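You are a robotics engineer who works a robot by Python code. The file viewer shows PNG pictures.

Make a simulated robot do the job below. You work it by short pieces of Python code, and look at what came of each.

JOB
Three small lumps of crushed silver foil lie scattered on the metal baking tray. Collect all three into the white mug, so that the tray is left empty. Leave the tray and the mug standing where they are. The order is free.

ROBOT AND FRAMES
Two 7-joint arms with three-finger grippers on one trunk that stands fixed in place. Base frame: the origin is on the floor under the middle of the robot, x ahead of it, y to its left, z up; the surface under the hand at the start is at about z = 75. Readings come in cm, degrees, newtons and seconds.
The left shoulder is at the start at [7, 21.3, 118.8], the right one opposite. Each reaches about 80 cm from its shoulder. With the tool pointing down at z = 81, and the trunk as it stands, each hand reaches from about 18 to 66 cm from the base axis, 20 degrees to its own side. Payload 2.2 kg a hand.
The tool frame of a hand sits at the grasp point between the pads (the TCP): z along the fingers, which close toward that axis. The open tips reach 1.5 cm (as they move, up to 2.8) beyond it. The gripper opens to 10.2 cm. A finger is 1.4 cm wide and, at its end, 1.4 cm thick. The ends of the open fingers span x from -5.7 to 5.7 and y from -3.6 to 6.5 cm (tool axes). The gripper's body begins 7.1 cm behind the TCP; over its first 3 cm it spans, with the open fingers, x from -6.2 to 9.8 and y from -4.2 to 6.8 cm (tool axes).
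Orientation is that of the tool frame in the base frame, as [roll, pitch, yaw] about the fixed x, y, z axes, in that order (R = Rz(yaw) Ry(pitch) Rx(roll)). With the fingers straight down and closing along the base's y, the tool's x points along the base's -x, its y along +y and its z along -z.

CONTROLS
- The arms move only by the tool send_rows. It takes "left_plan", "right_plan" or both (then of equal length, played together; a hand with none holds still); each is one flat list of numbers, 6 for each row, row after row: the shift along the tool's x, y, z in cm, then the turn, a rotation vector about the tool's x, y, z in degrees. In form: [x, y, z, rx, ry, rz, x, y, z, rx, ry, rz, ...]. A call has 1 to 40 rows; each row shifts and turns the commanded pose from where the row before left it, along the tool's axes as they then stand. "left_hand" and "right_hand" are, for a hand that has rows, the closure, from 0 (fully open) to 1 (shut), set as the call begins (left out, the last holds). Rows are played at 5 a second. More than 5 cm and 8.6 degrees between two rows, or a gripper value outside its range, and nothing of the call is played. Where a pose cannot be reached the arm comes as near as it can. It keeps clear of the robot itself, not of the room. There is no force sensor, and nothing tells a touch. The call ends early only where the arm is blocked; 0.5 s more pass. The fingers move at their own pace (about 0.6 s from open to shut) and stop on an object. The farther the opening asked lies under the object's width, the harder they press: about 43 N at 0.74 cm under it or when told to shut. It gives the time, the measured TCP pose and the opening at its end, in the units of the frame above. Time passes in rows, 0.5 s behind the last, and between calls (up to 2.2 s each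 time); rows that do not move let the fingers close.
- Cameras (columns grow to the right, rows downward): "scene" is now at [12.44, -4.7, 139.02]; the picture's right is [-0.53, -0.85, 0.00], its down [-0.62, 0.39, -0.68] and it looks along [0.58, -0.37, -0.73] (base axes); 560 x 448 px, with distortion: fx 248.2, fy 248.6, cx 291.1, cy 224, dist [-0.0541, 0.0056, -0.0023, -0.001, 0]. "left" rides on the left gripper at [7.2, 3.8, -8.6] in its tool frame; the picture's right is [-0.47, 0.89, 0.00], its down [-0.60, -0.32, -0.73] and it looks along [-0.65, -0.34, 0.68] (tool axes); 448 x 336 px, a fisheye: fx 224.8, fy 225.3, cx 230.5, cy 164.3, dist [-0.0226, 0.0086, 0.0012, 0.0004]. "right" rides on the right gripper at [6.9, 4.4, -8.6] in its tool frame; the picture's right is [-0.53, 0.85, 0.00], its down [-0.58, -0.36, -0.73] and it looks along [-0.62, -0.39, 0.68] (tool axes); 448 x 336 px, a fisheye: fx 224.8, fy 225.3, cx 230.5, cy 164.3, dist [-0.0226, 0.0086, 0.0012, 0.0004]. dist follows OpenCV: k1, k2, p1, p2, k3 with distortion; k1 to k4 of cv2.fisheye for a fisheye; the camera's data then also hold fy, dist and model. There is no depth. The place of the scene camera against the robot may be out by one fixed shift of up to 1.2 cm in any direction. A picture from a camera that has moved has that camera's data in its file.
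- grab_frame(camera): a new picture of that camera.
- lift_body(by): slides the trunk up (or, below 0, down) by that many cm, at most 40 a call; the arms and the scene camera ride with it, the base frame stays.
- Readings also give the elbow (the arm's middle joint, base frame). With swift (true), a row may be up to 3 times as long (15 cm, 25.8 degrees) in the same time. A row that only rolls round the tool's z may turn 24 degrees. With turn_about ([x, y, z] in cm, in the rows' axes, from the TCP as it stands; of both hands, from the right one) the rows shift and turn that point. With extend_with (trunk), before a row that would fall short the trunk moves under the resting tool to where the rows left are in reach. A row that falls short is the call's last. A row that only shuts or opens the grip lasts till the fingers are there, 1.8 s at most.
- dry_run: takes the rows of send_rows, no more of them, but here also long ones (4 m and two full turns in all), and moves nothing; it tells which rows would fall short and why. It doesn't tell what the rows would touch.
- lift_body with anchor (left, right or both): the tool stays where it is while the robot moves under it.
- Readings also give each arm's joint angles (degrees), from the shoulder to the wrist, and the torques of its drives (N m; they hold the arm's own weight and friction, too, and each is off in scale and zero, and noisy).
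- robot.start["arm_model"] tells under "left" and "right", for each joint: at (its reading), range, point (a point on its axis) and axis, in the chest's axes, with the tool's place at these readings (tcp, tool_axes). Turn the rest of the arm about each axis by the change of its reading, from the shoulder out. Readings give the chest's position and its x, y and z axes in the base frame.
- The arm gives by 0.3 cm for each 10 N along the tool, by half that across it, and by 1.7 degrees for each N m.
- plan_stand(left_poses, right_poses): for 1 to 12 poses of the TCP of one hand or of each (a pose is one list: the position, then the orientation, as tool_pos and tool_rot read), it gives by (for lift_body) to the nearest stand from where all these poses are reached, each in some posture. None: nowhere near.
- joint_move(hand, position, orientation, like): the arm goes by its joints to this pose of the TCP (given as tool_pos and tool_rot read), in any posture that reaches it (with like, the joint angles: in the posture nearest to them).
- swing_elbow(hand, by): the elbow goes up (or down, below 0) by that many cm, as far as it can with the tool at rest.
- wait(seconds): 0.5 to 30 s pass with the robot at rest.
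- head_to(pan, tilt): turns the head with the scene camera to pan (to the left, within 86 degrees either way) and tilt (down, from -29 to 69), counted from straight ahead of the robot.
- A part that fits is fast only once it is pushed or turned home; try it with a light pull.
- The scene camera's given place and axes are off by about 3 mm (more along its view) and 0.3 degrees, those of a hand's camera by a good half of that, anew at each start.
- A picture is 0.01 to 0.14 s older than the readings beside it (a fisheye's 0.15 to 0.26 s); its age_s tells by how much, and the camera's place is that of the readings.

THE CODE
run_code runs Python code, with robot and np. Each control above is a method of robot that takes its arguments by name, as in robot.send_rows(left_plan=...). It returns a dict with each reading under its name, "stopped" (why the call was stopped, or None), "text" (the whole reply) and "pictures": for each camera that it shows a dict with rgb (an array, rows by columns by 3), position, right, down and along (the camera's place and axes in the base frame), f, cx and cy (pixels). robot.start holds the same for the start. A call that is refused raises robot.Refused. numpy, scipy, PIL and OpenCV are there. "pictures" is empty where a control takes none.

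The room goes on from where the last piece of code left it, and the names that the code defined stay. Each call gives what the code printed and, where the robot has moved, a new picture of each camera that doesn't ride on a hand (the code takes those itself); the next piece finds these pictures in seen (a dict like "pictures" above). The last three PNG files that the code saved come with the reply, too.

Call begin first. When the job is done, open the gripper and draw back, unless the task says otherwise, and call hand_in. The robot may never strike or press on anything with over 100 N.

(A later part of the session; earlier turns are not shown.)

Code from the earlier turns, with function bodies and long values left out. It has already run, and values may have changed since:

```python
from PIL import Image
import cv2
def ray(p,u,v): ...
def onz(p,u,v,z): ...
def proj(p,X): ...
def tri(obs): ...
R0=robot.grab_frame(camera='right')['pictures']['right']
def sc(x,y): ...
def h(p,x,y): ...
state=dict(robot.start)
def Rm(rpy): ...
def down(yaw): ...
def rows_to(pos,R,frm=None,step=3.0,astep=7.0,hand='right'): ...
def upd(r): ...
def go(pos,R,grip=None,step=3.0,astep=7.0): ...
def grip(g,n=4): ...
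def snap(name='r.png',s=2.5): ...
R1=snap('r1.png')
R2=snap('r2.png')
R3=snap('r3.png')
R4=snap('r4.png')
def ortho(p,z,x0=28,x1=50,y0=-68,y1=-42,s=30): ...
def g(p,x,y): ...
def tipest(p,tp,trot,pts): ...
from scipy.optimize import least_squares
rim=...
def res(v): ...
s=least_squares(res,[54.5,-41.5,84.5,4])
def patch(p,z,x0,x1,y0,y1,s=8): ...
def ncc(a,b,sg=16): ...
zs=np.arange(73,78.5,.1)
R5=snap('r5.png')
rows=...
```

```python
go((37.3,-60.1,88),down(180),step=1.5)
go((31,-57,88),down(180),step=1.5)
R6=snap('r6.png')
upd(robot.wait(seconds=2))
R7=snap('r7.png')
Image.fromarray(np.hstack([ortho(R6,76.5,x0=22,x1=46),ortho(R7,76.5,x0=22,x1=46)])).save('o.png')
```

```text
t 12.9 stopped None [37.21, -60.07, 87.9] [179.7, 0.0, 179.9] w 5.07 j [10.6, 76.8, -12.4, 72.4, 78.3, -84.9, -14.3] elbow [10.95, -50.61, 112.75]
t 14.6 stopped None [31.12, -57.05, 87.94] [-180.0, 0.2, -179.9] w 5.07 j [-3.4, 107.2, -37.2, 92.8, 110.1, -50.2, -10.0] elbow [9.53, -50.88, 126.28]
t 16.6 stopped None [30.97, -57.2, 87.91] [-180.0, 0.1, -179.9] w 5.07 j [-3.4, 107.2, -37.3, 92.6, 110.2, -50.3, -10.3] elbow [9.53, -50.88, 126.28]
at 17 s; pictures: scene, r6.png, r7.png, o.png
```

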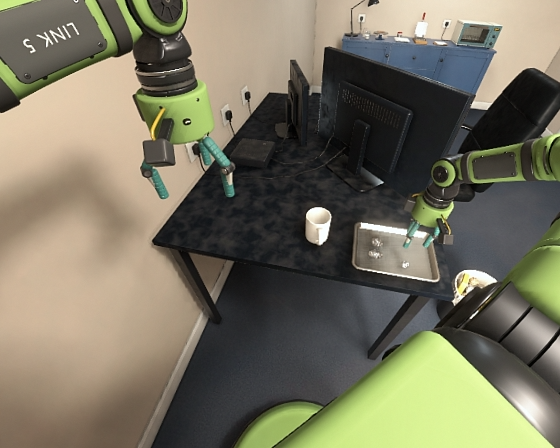

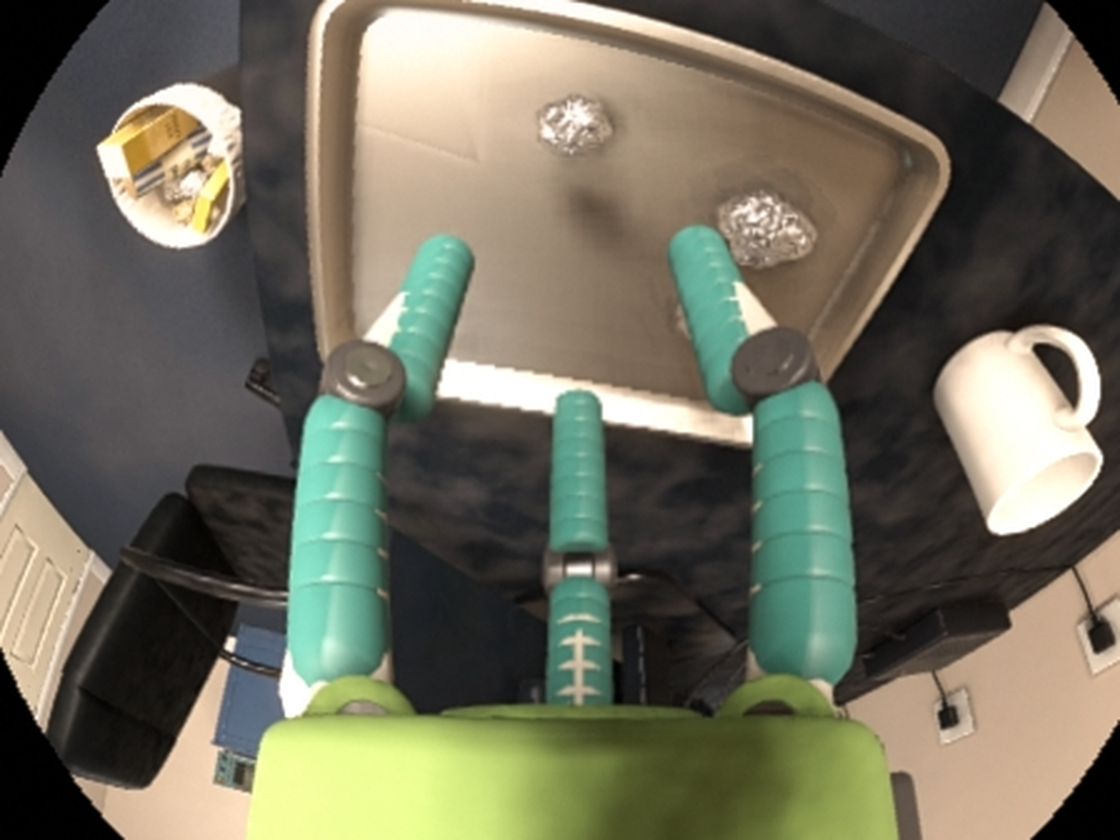

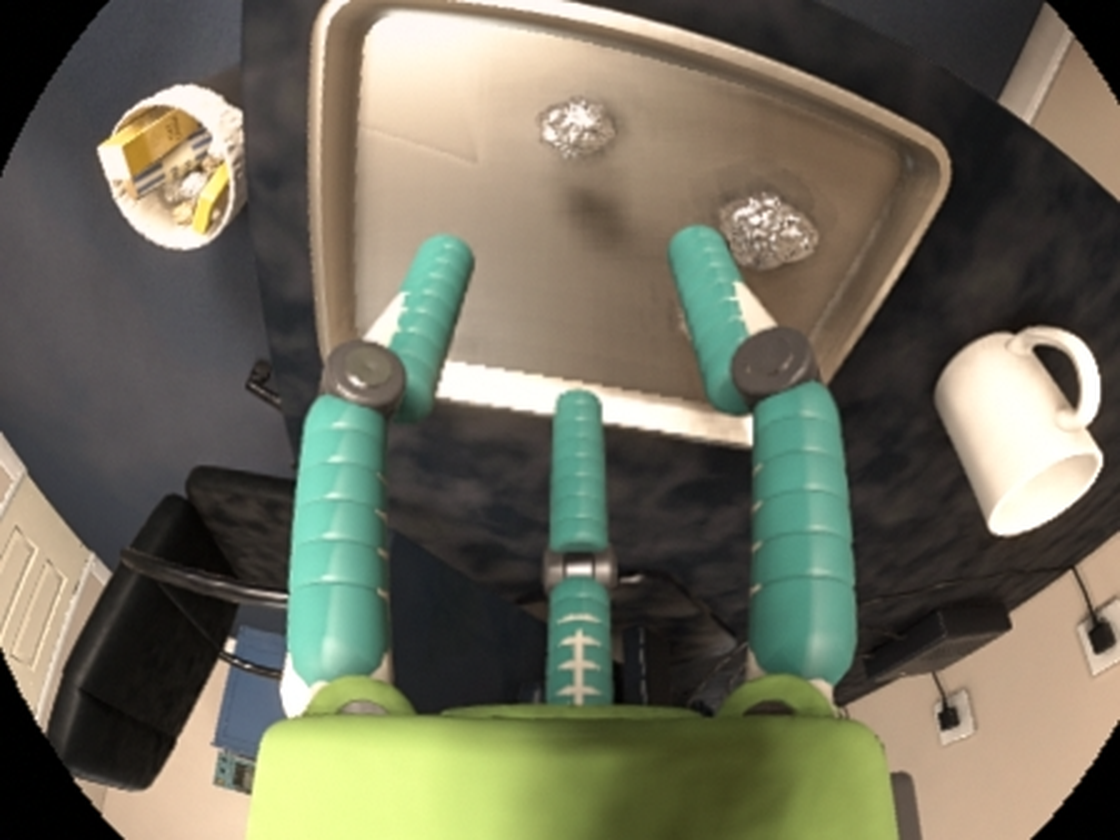

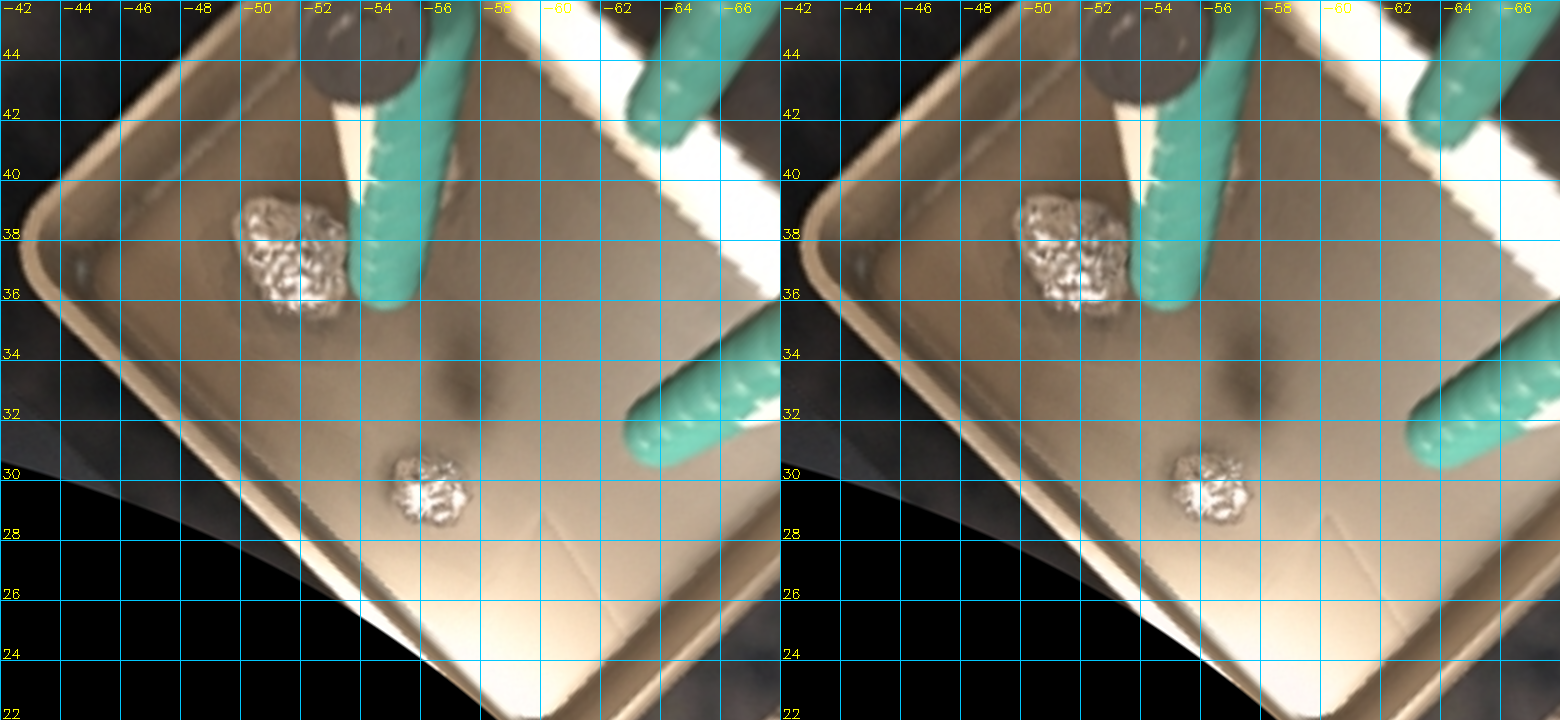

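```python
cmd=[np.array(state['right_tool_pos']),Rm(state['right_tool_rot'])]
def go(pos,R,grip=None,step=3.0,astep=7.0,settle=2):
    kw=dict(right_plan=rows_to(pos,R,frm=tuple(cmd),step=step,astep=astep)+[0.]*6*settle)
    if grip is not None: kw['right_hand']=grip
    r=upd(robot.send_rows(**kw))
    if r['stopped'] is None: cmd[0]=np.array(pos,float);cmd[1]=R
    else:
        print(r['text']);cmd[0]=np.array(state['right_tool_pos']);cmd[1]=Rm(state['right_tool_rot']); raise RuntimeError('stopped')
    return r
go((29.7,-56.3,86),down(165),step=1.5)
go((29.7,-56.3,82),down(165),step=1.0)
R8=snap('r8.png')
Image.fromarray(ortho(R8,76.5,x0=22,x1=46)).save('o.png')
```

```text
t 17.8 stopped None [29.85, -56.37, 86.12] [-179.9, 0.1, 165.2] w 5.07 j [-7.6, 108.0, -38.3, 95.2, 110.1, -44.4, 6.5] elbow [10.07, -50.64, 126.67]
t 19.2 stopped None [29.89, -56.36, 82.03] [180.0, 0.1, 165.2] w 5.07 j [-11.1, 100.6, -34.4, 91.4, 103.4, -44.9, 8.4] elbow [10.1, -51.29, 122.56]
at 19 s; pictures: scene, r8.png, o.png
```

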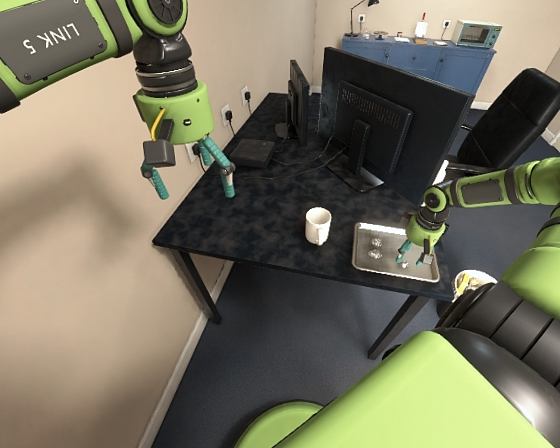

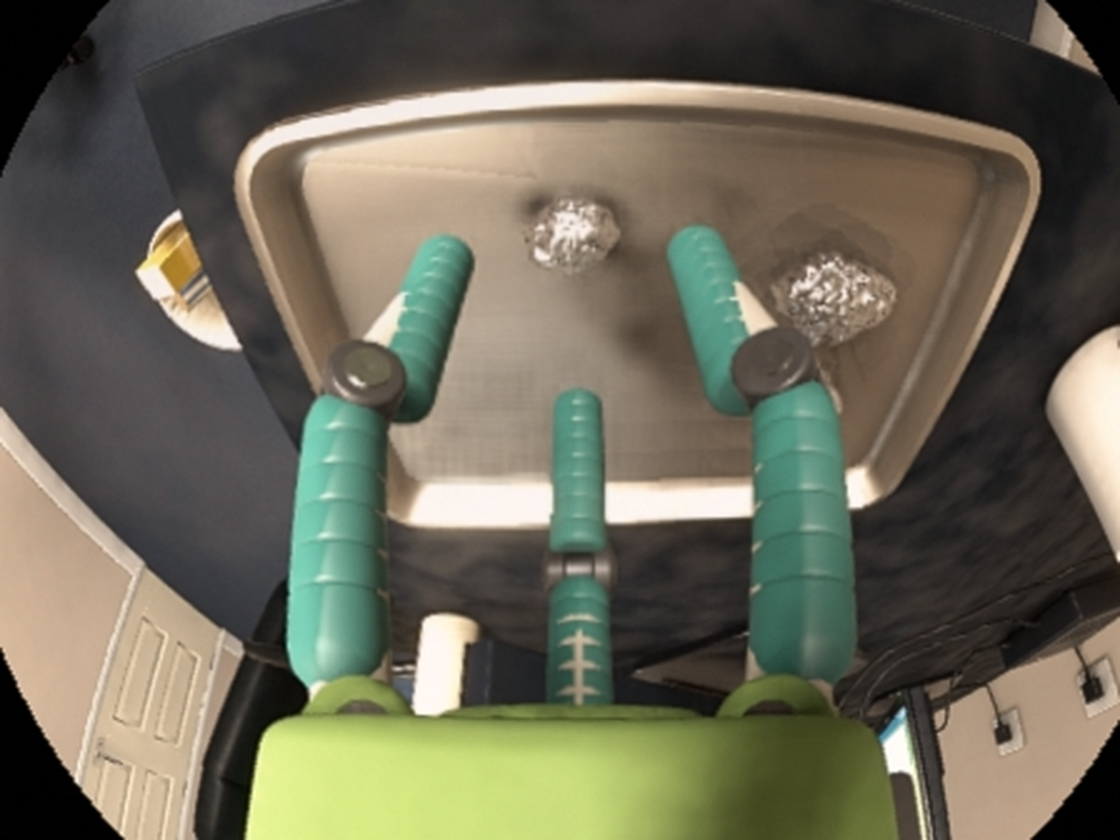

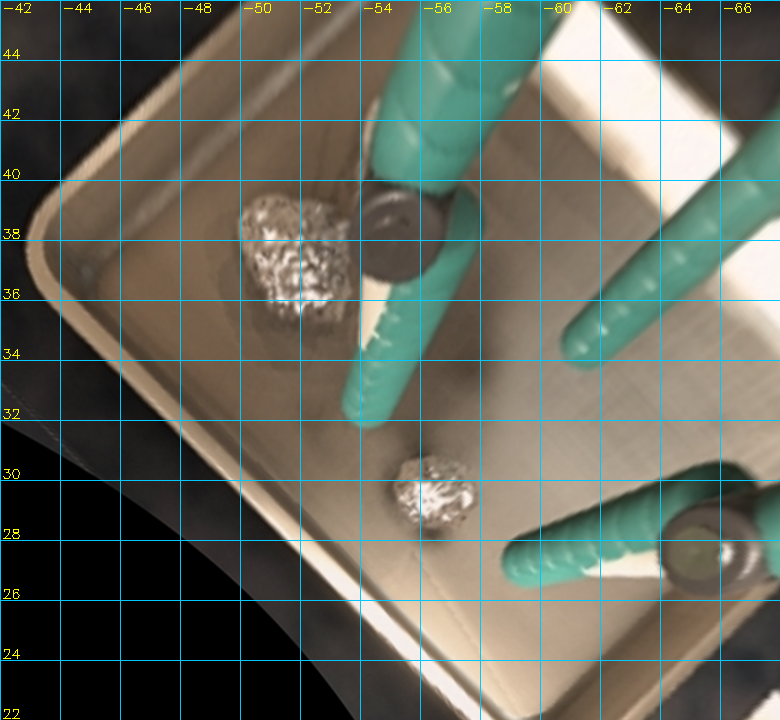

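```python
print(state['right_joint torques'])
go((29.5,-56.4,78.45),down(165),step=0.7)
print(state['right_joint torques'])
R9=snap('r9.png')
print(onz(*g(R9,575,295),76.4))
```

```text
[5.18, 14.59, 5.85, -1.58, -0.12, -0.03, -0.01]
t 20.8 stopped None [29.62, -56.36, 78.66] [180.0, 0.1, 165.2] w 5.07 j [-12.2, 92.8, -31.1, 87.4, 96.1, -46.9, 9.5] elbow [9.36, -51.63, 118.72]
[5.35, 14.49, 5.73, -1.01, -0.12, 0.04, 0.01]
[ 29.20422887 -55.94450344  76.4       ]
at 21 s; pictures: scene, r9.png
```

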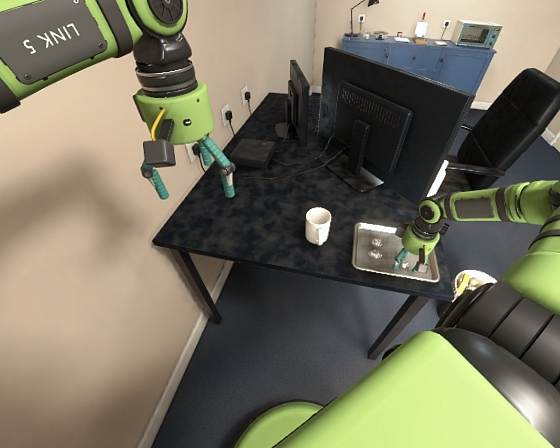

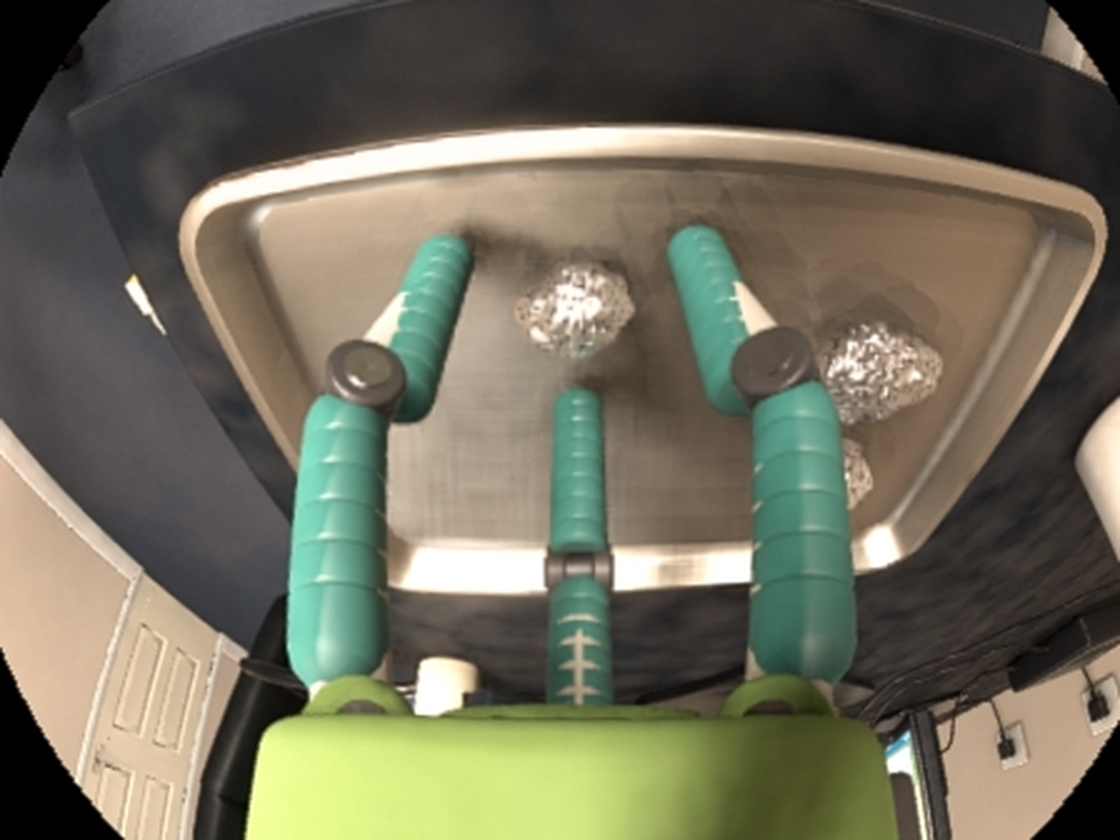

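```python
print(tri([g(R7,577,127),g(R8,573,234),g(R9,575,310)]))
go((29.5,-56.4,78.25),down(165),step=0.7,settle=1)
grip(0.68,3)
grip(0.76,3)
grip(0.83,3)
R10=snap('r10.png')
print(state['right_joint torques'])
```

```text
(array([ 29.75, -56.47,  76.08]), [0.12, 0.09, 0.08])
t 21.5 stopped None [29.57, -56.4, 78.53] [-179.9, 0.1, 165.2] w 5.07 j [-12.2, 92.3, -31.0, 87.2, 95.6, -47.0, 9.5] elbow [9.4, -51.27, 118.31]
t 22.4 stopped None [29.57, -56.41, 78.54] [-179.9, 0.1, 165.2] w 3.07 j [-12.1, 92.3, -31.0, 87.2, 95.6, -47.0, 9.5] elbow [9.4, -51.27, 118.31]
t 23.4 stopped None [29.57, -56.4, 78.54] [-179.9, 0.1, 165.2] w 2.31 j [-12.1, 92.3, -31.0, 87.2, 95.6, -47.0, 9.5] elbow [9.4, -51.27, 118.31]
t 24.4 stopped None [29.57, -56.4, 78.54] [-179.9, 0.1, 165.2] w 2.19 j [-12.1, 92.3, -31.0, 87.2, 95.6, -47.0, 9.5] elbow [9.4, -51.27, 118.31]
[5.46, 14.99, 5.81, -0.66, -0.01, -0.04, -0.04]
at 24 s; pictures: scene, r10.png
```

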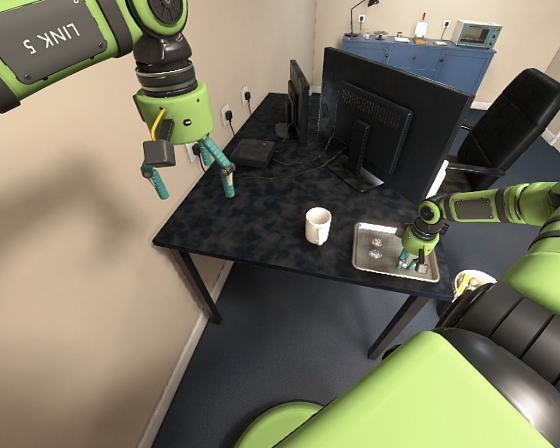

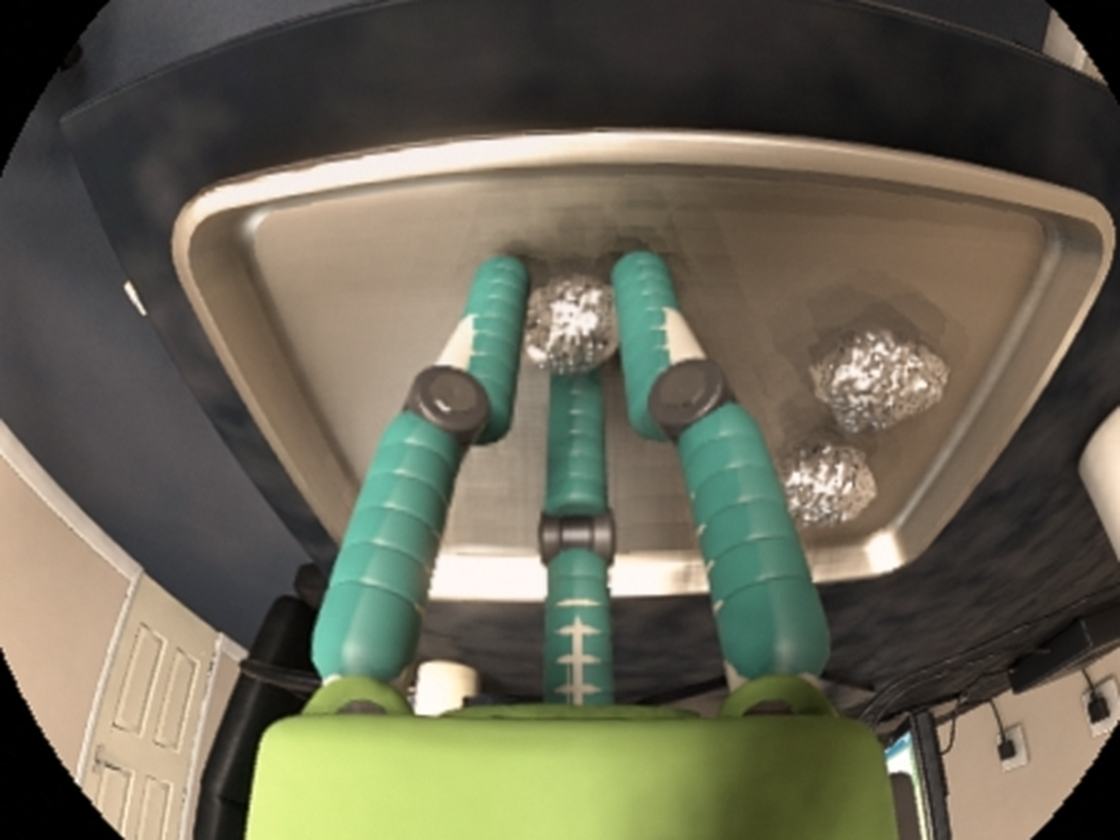

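```python
go((29.5,-56.4,83),down(165),step=1.0)
R11=snap('r11.png')
go((31,-55.5,93),down(170),step=2.0,settle=0)
assert state['right_gripper_width']>1.9
print(robot.dry_run(right_plan=rows_to((54.5,-41.5,93),down(180),frm=tuple(cmd),step=2))['text'])
```

```text
t 26.1 stopped None [29.58, -56.31, 83.11] [-179.9, 0.1, 165.2] w 2.19 j [-10.0, 103.2, -36.5, 92.9, 105.7, -43.8, 7.8] elbow [10.1, -50.9, 124.12]
t 27.8 stopped None [31.11, -55.36, 93.24] [-179.8, -0.3, 169.9] w 2.19 j [-0.9, 116.5, -38.1, 99.2, 116.7, -51.3, 0.5] elbow [9.42, -49.09, 131.11]
every row is in reach
at 28 s; pictures: scene, r11.png
```

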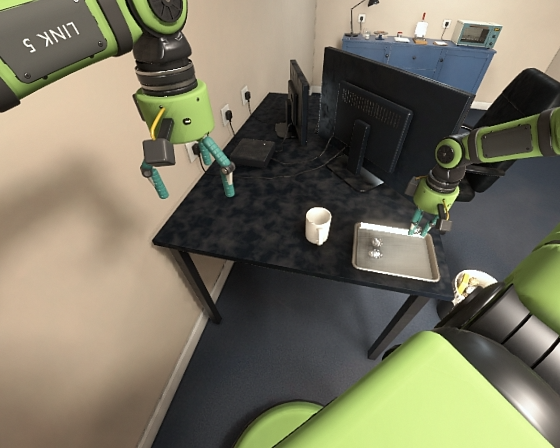

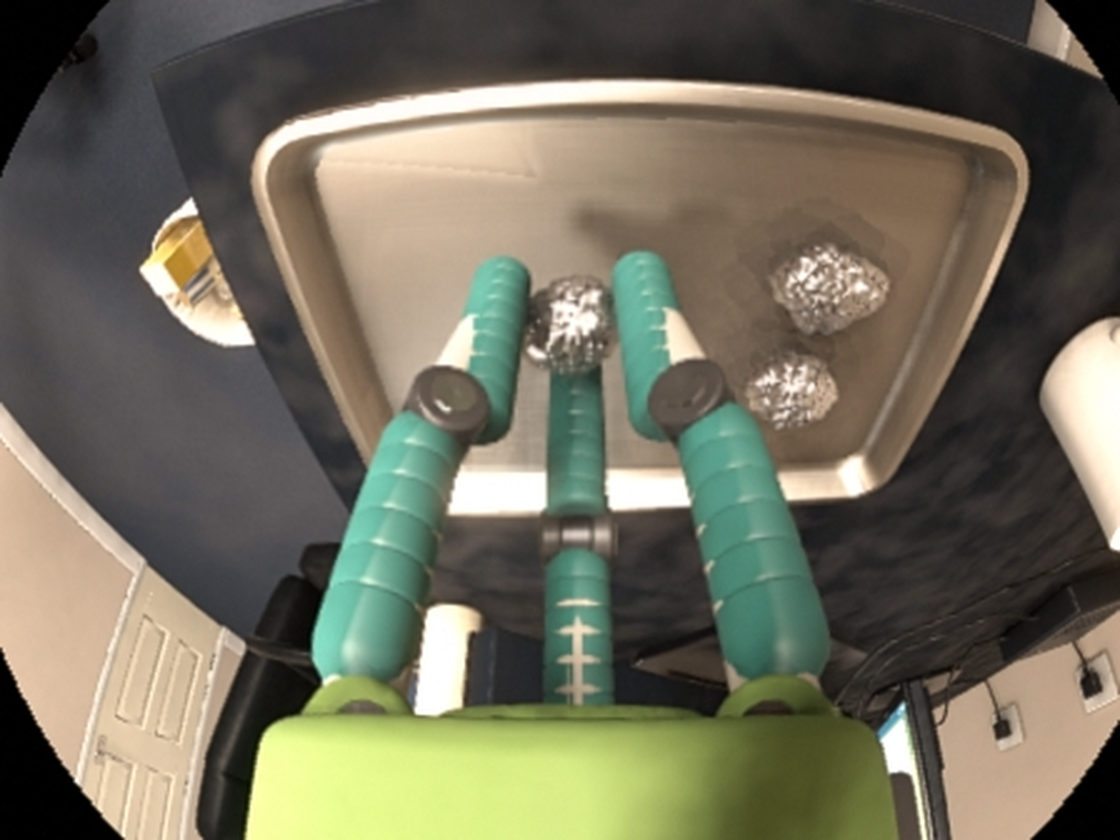

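```python
go((54.5,-41.5,93),down(180),step=2.0)
R12=snap('r12.png')
Image.fromarray(ortho(R12,84.45,x0=47,x1=62,y0=-49,y1=-34,s=50)).save('o.png')
```

```text
t 31.2 stopped None [54.83, -41.43, 93.07] [180.0, -0.1, 179.9] w 2.19 j [-66.1, 138.6, 27.9, 64.8, 130.3, -60.8, 2.5] elbow [29.52, -40.12, 126.55]
at 31 s; pictures: scene, r12.png, o.png
```

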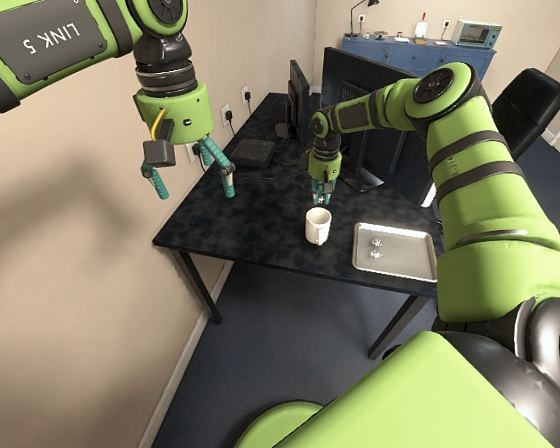

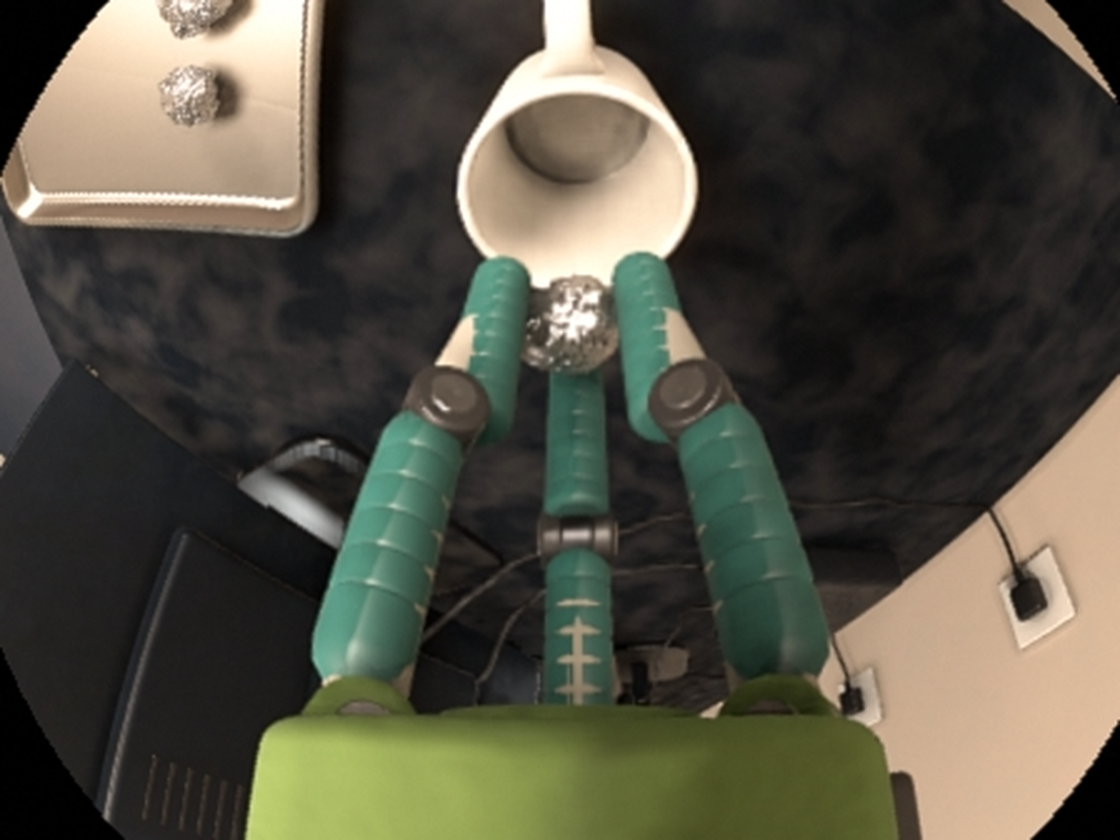

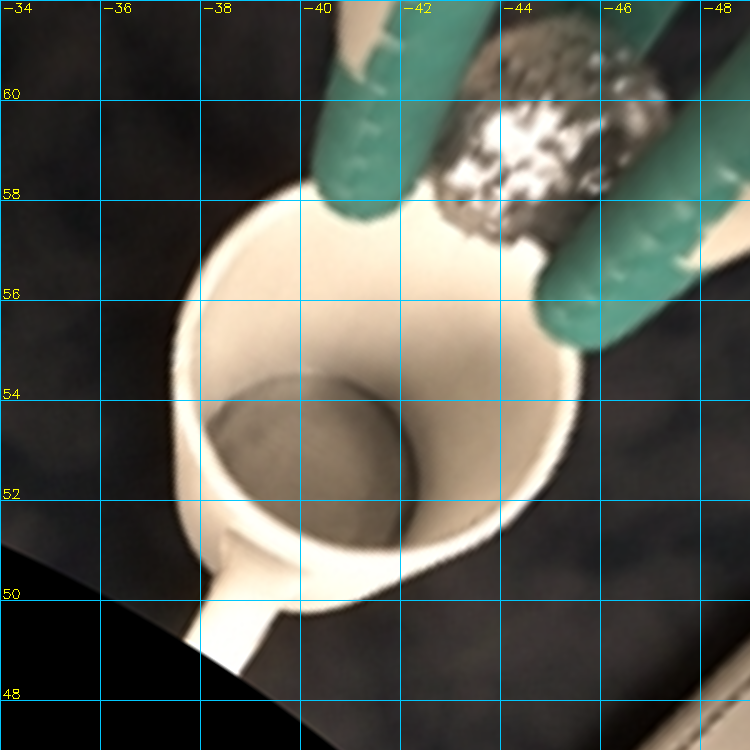

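```python
print(robot.dry_run(right_plan=rows_to((54.4,-41.6,86),down(180),frm=tuple(cmd),step=1))['text'])
print(state['chest position'])
```

```text
right hand would fall short: row 4, 5, 6, 7, 8 (row 4: joint 1, 2 at its end (1 is at the shoulder); short by 0.5 cm and 0.0 degrees; another posture of the arm reaches the last pose; with extend_with the robot looks for a place from which the rows are in reach)
[-0.03, -0.02, 119.4]
at 31 s; pictures: scene
```

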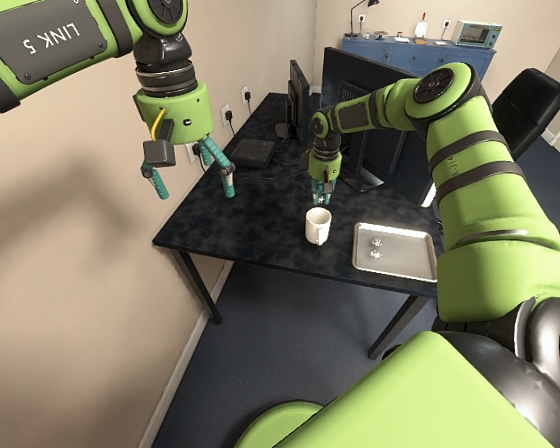

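```python
upd(robot.lift_body(by=-8,anchor='right'))
upd(robot.wait(seconds=0.6))
print(state['chest position'],state['left_tool_pos'])
cmd[0]=np.array(state['right_tool_pos']);cmd[1]=Rm(state['right_tool_rot'])
print(robot.dry_run(right_plan=rows_to((54.65,-41.55,86),down(180),frm=tuple(cmd),step=1))['text'])
```

```text
t 33.0 stopped None [54.86, -41.44, 93.1] [-179.9, -0.1, 179.9] w 2.19 j [-56.0, 139.0, 26.4, 65.4, 131.8, -69.5, 2.0] elbow [28.15, -40.11, 122.51]
t 33.6 stopped None [54.84, -41.43, 93.03] [-179.9, -0.1, -180.0] w 2.19 j [-56.0, 139.0, 26.4, 65.4, 131.8, -69.5, 2.0] elbow [28.2, -40.27, 122.58]
[0.01, 0.07, 111.55] [46.9, -9.04, 108.67]
every row is in reach
at 34 s; pictures: scene
```

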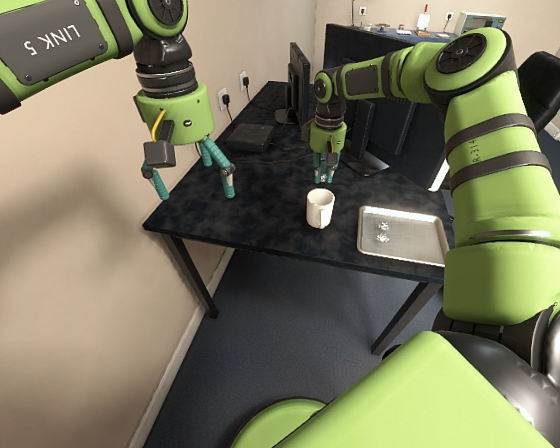

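```python
go((54.65,-41.55,88),down(180),step=1.0)
R13=snap('r13.png')
Image.fromarray(ortho(R13,84.45,x0=47,x1=62,y0=-49,y1=-34,s=50)).save('o.png')
```

```text
t 35.3 stopped None [54.46, -41.5, 87.91] [180.0, -0.1, 179.9] w 2.19 j [-61.7, 138.2, 26.7, 66.4, 130.6, -63.4, 2.6] elbow [28.88, -40.58, 120.34]
at 35 s; pictures: scene, r13.png, o.png
```

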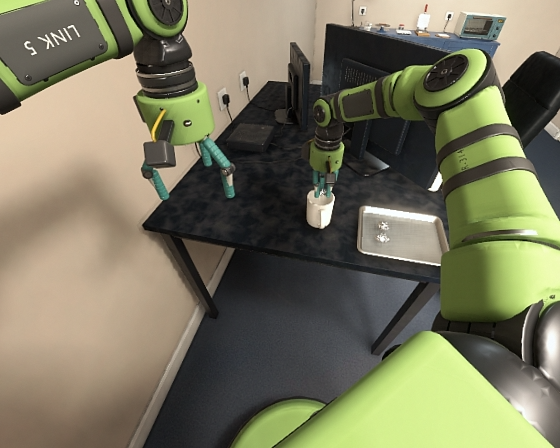

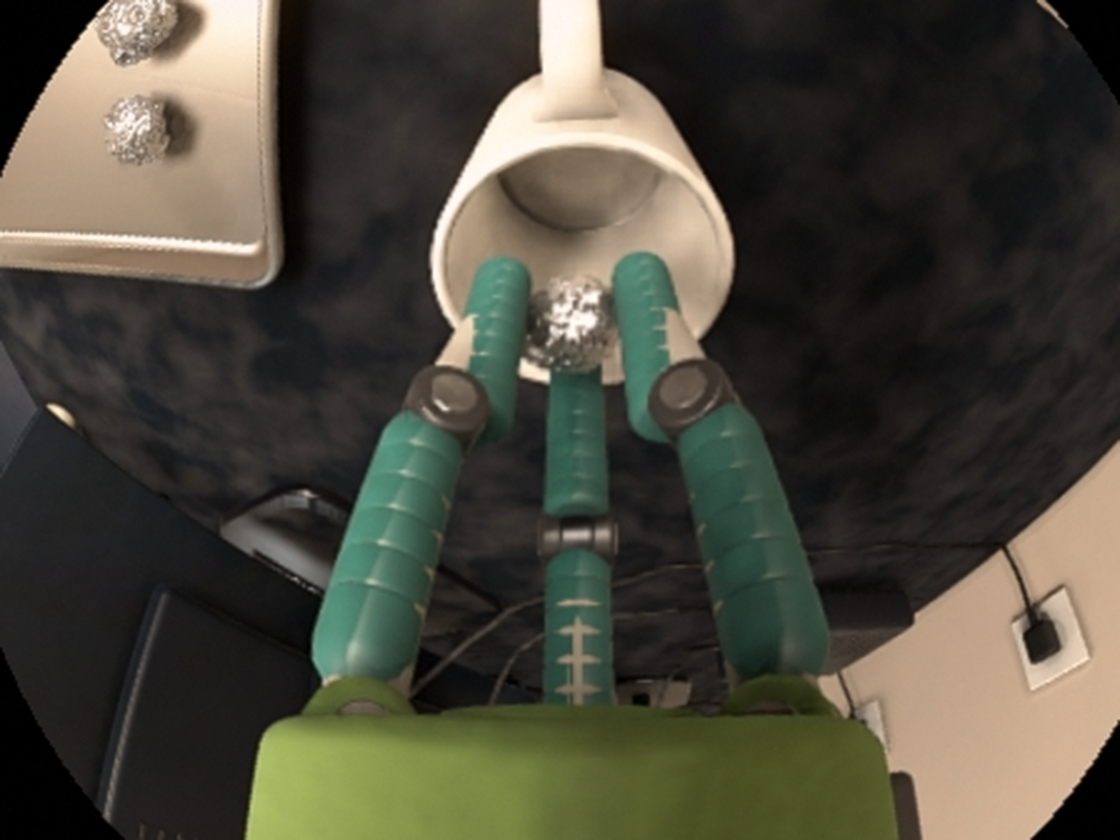

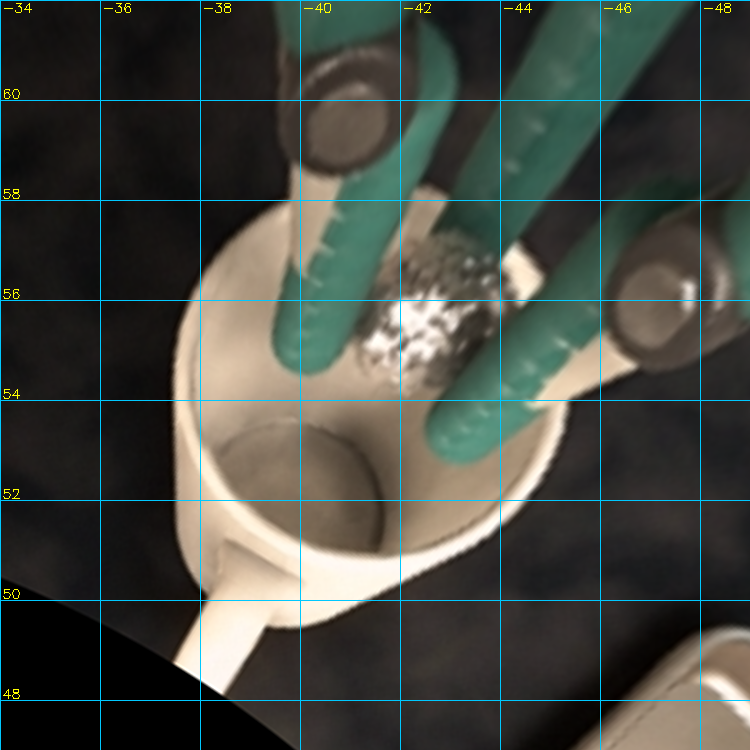

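```python
go((54.7,-41.5,86.0),down(180),step=0.7)
grip(0.68,5)
R14=snap('r14.png')
go((54.7,-41.5,93),down(180),step=1.5)
R15=snap('r15.png')
```

```text
t 36.5 stopped None [54.69, -41.6, 86.21] [-179.9, -0.1, 179.9] w 2.19 j [-64.4, 138.4, 27.1, 65.6, 130.6, -61.5, 2.4] elbow [29.12, -40.88, 119.05]
t 38.1 stopped None [54.68, -41.58, 86.16] [-179.9, -0.1, -180.0] w 3.01 j [-64.5, 138.4, 27.1, 65.6, 130.5, -61.4, 2.4] elbow [29.12, -40.88, 119.05]
t 40.1 stopped None [54.61, -41.42, 93.15] [-179.9, -0.1, -180.0] w 3.01 j [-56.2, 138.2, 27.6, 65.8, 130.4, -69.9, 2.6] elbow [27.68, -40.27, 122.31]
at 40 s; pictures: scene, r14.png, r15.png
```

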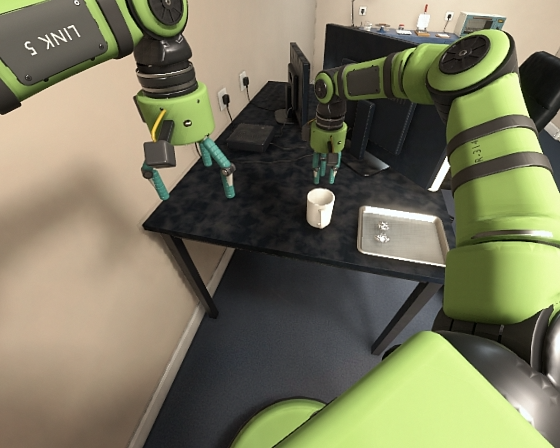

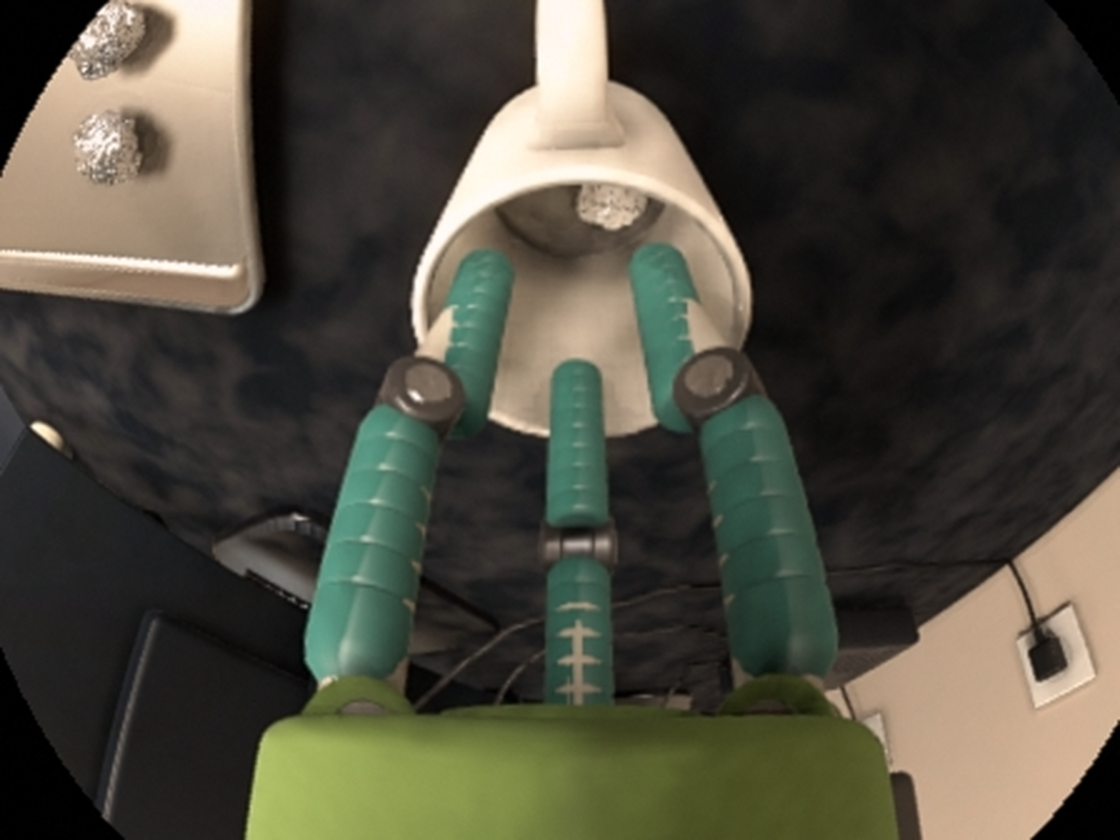

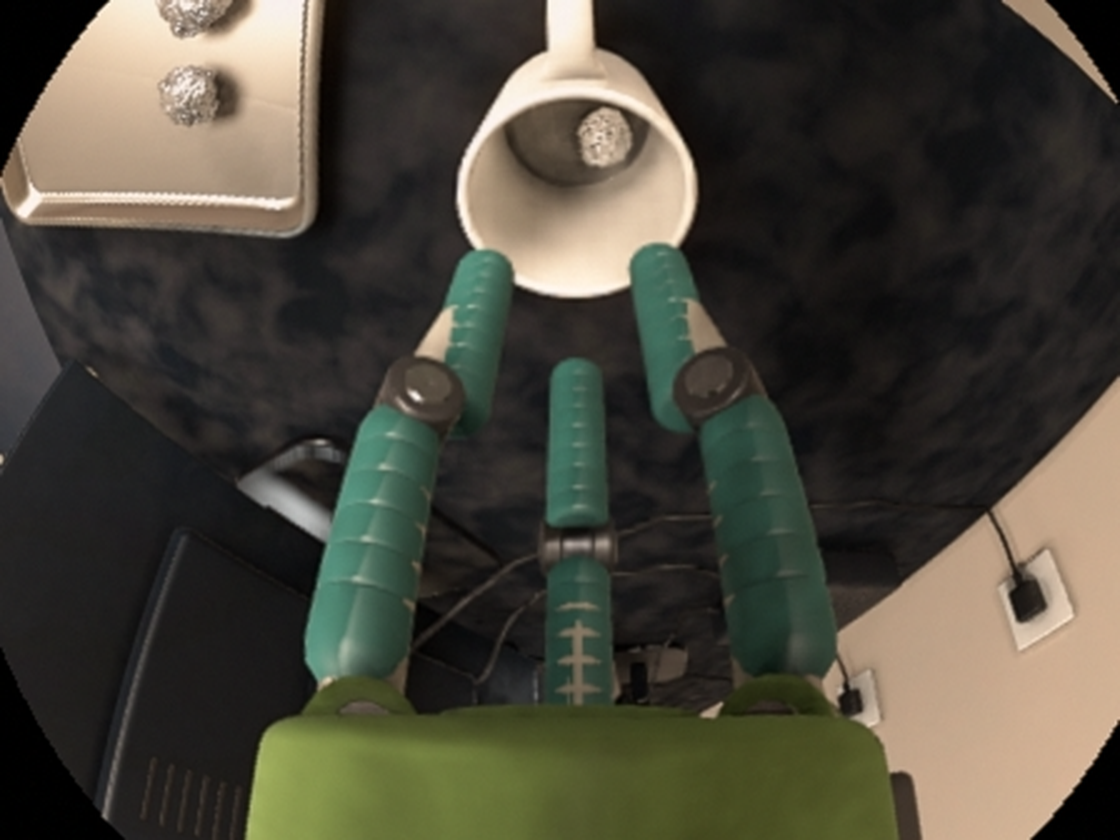

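```python
go((40.6,-55.6,92),down(160),grip=0.44,step=2.0,settle=0)
go((40.6,-55.6,82.5),down(160),step=1.2)
R16=snap('r16.png')
Image.fromarray(ortho(R16,76.5)).save('o.png')
```

```text
t 43.8 stopped None [40.47, -55.38, 92.07] [179.9, 0.3, 159.8] w 5.42 j [-22.3, 113.7, -0.2, 81.2, 116.9, -71.0, 11.5] elbow [14.06, -49.14, 121.31]
t 45.9 stopped None [40.45, -55.53, 82.56] [180.0, 0.2, 159.8] w 5.42 j [-42.6, 111.3, 7.1, 79.2, 116.0, -58.0, 11.4] elbow [16.69, -49.37, 117.38]
at 46 s; pictures: scene, r16.png, o.png
```

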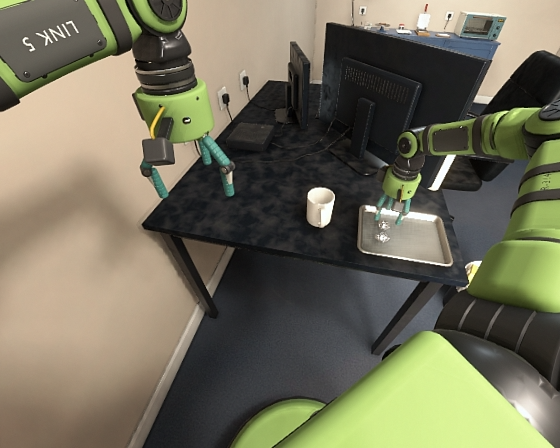

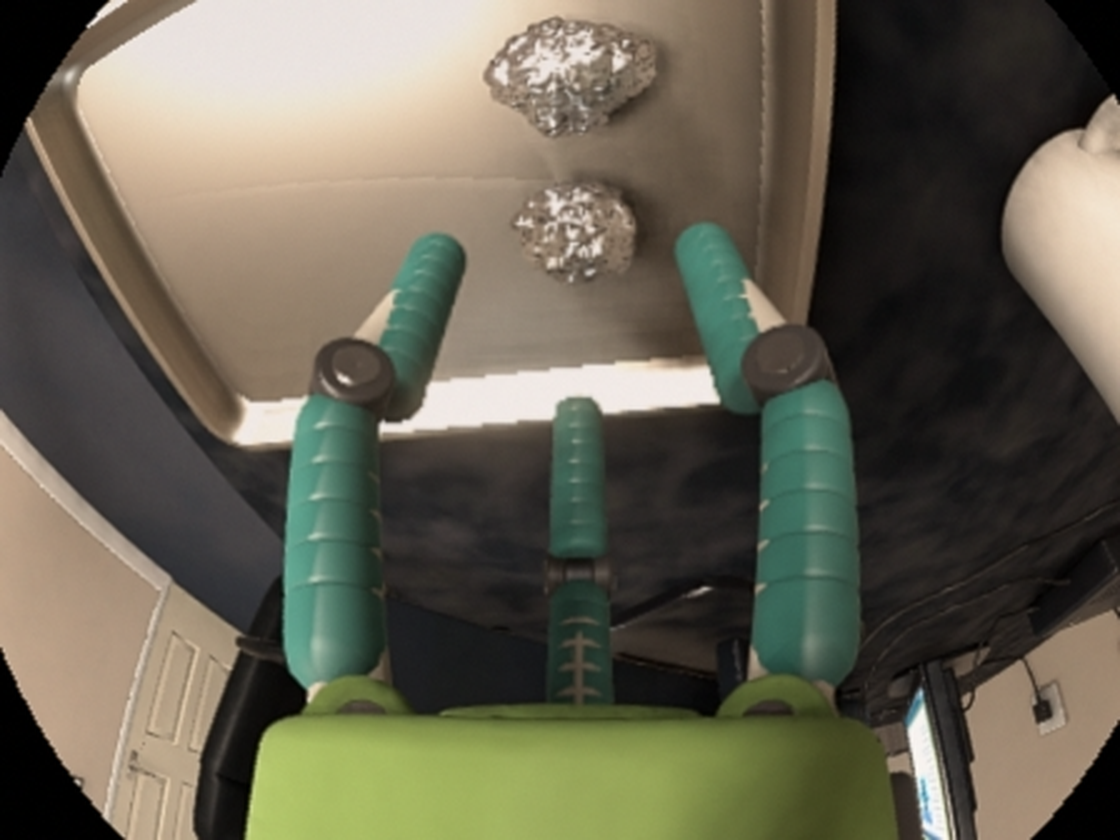

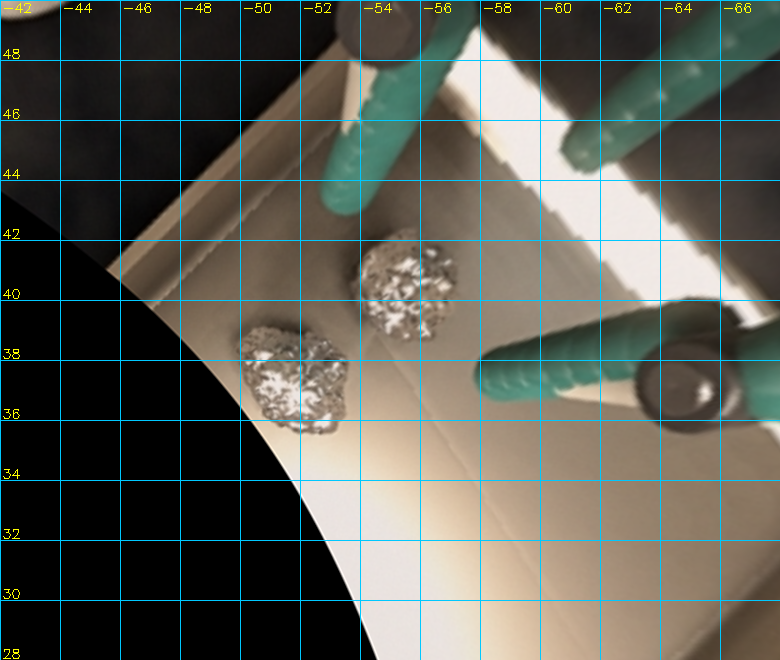

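```python
go((40.65,-55.6,78.5),down(160),step=0.7)
print(state['right_joint torques'])
R17=snap('r17.png')
```

```text
t 47.8 stopped None [40.61, -55.57, 78.51] [180.0, 0.2, 159.8] w 5.42 j [-54.6, 112.4, 12.1, 76.3, 118.6, -52.0, 9.8] elbow [18.68, -48.89, 115.74]
[9.41, 9.04, 5.68, -2.77, 0.06, 0.06, -0.08]
at 48 s; pictures: scene, r17.png
```

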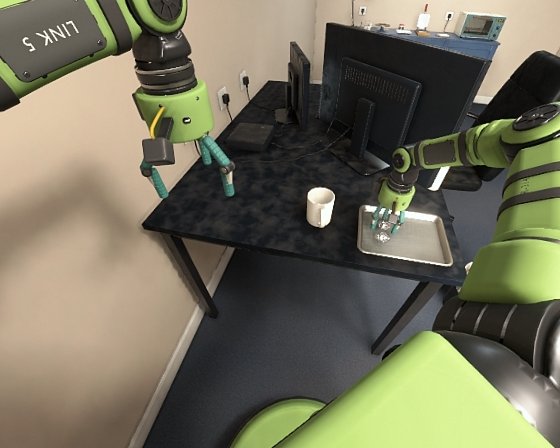

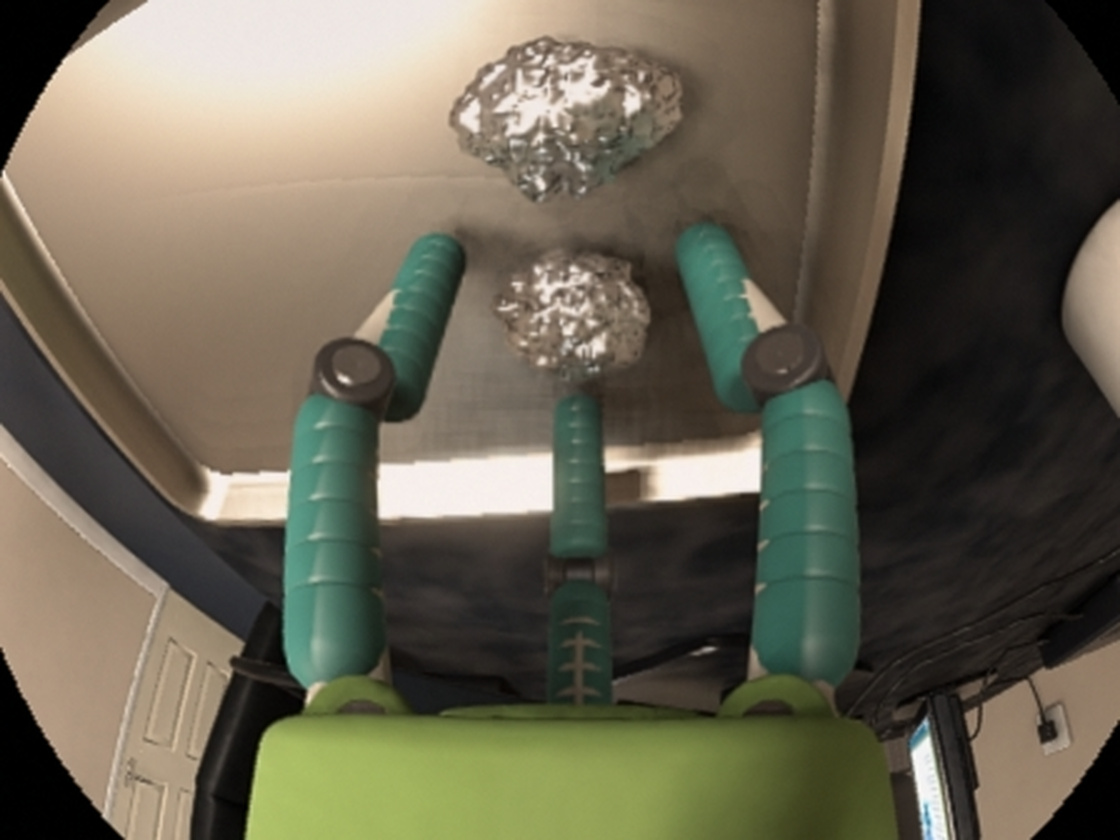

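```python
def close_on(c0):
    c=c0
    while c<0.95:
        grip(c,2)
        want=9.9-10*c
        if state['right_gripper_width']-want>0.4: break
        c+=0.045
    return c
print(close_on(0.6))
R18=snap('r18.png')
go((40.65,-55.6,83),down(160),step=1.0)
R19=snap('r19.png')
```

```text
t 48.5 stopped None [40.62, -55.57, 78.5] [180.0, 0.2, 159.8] w 3.81 j [-54.6, 112.4, 12.0, 76.3, 118.6, -51.9, 9.8] elbow [18.68, -48.89, 115.74]
t 49.3 stopped None [40.62, -55.57, 78.51] [180.0, 0.2, 159.8] w 3.44 j [-54.6, 112.4, 12.0, 76.3, 118.6, -51.9, 9.8] elbow [18.68, -48.89, 115.74]
t 50.1 stopped None [40.63, -55.56, 78.53] [180.0, 0.2, 159.8] w 3.11 j [-54.5, 112.4, 12.0, 76.3, 118.6, -51.9, 9.8] elbow [18.68, -48.89, 115.74]
t 50.9 stopped None [40.62, -55.56, 78.53] [180.0, 0.2, 159.8] w 3.01 j [-54.5, 112.4, 12.0, 76.4, 118.5, -51.9, 9.9] elbow [18.44, -48.69, 116.12]
0.7350000000000001
t 52.6 stopped None [40.57, -55.6, 82.99] [180.0, 0.2, 159.8] w 3.01 j [-42.1, 111.6, 6.6, 79.2, 116.4, -58.1, 11.2] elbow [16.85, -49.34, 117.75]
at 53 s; pictures: scene, r18.png, r19.png
```

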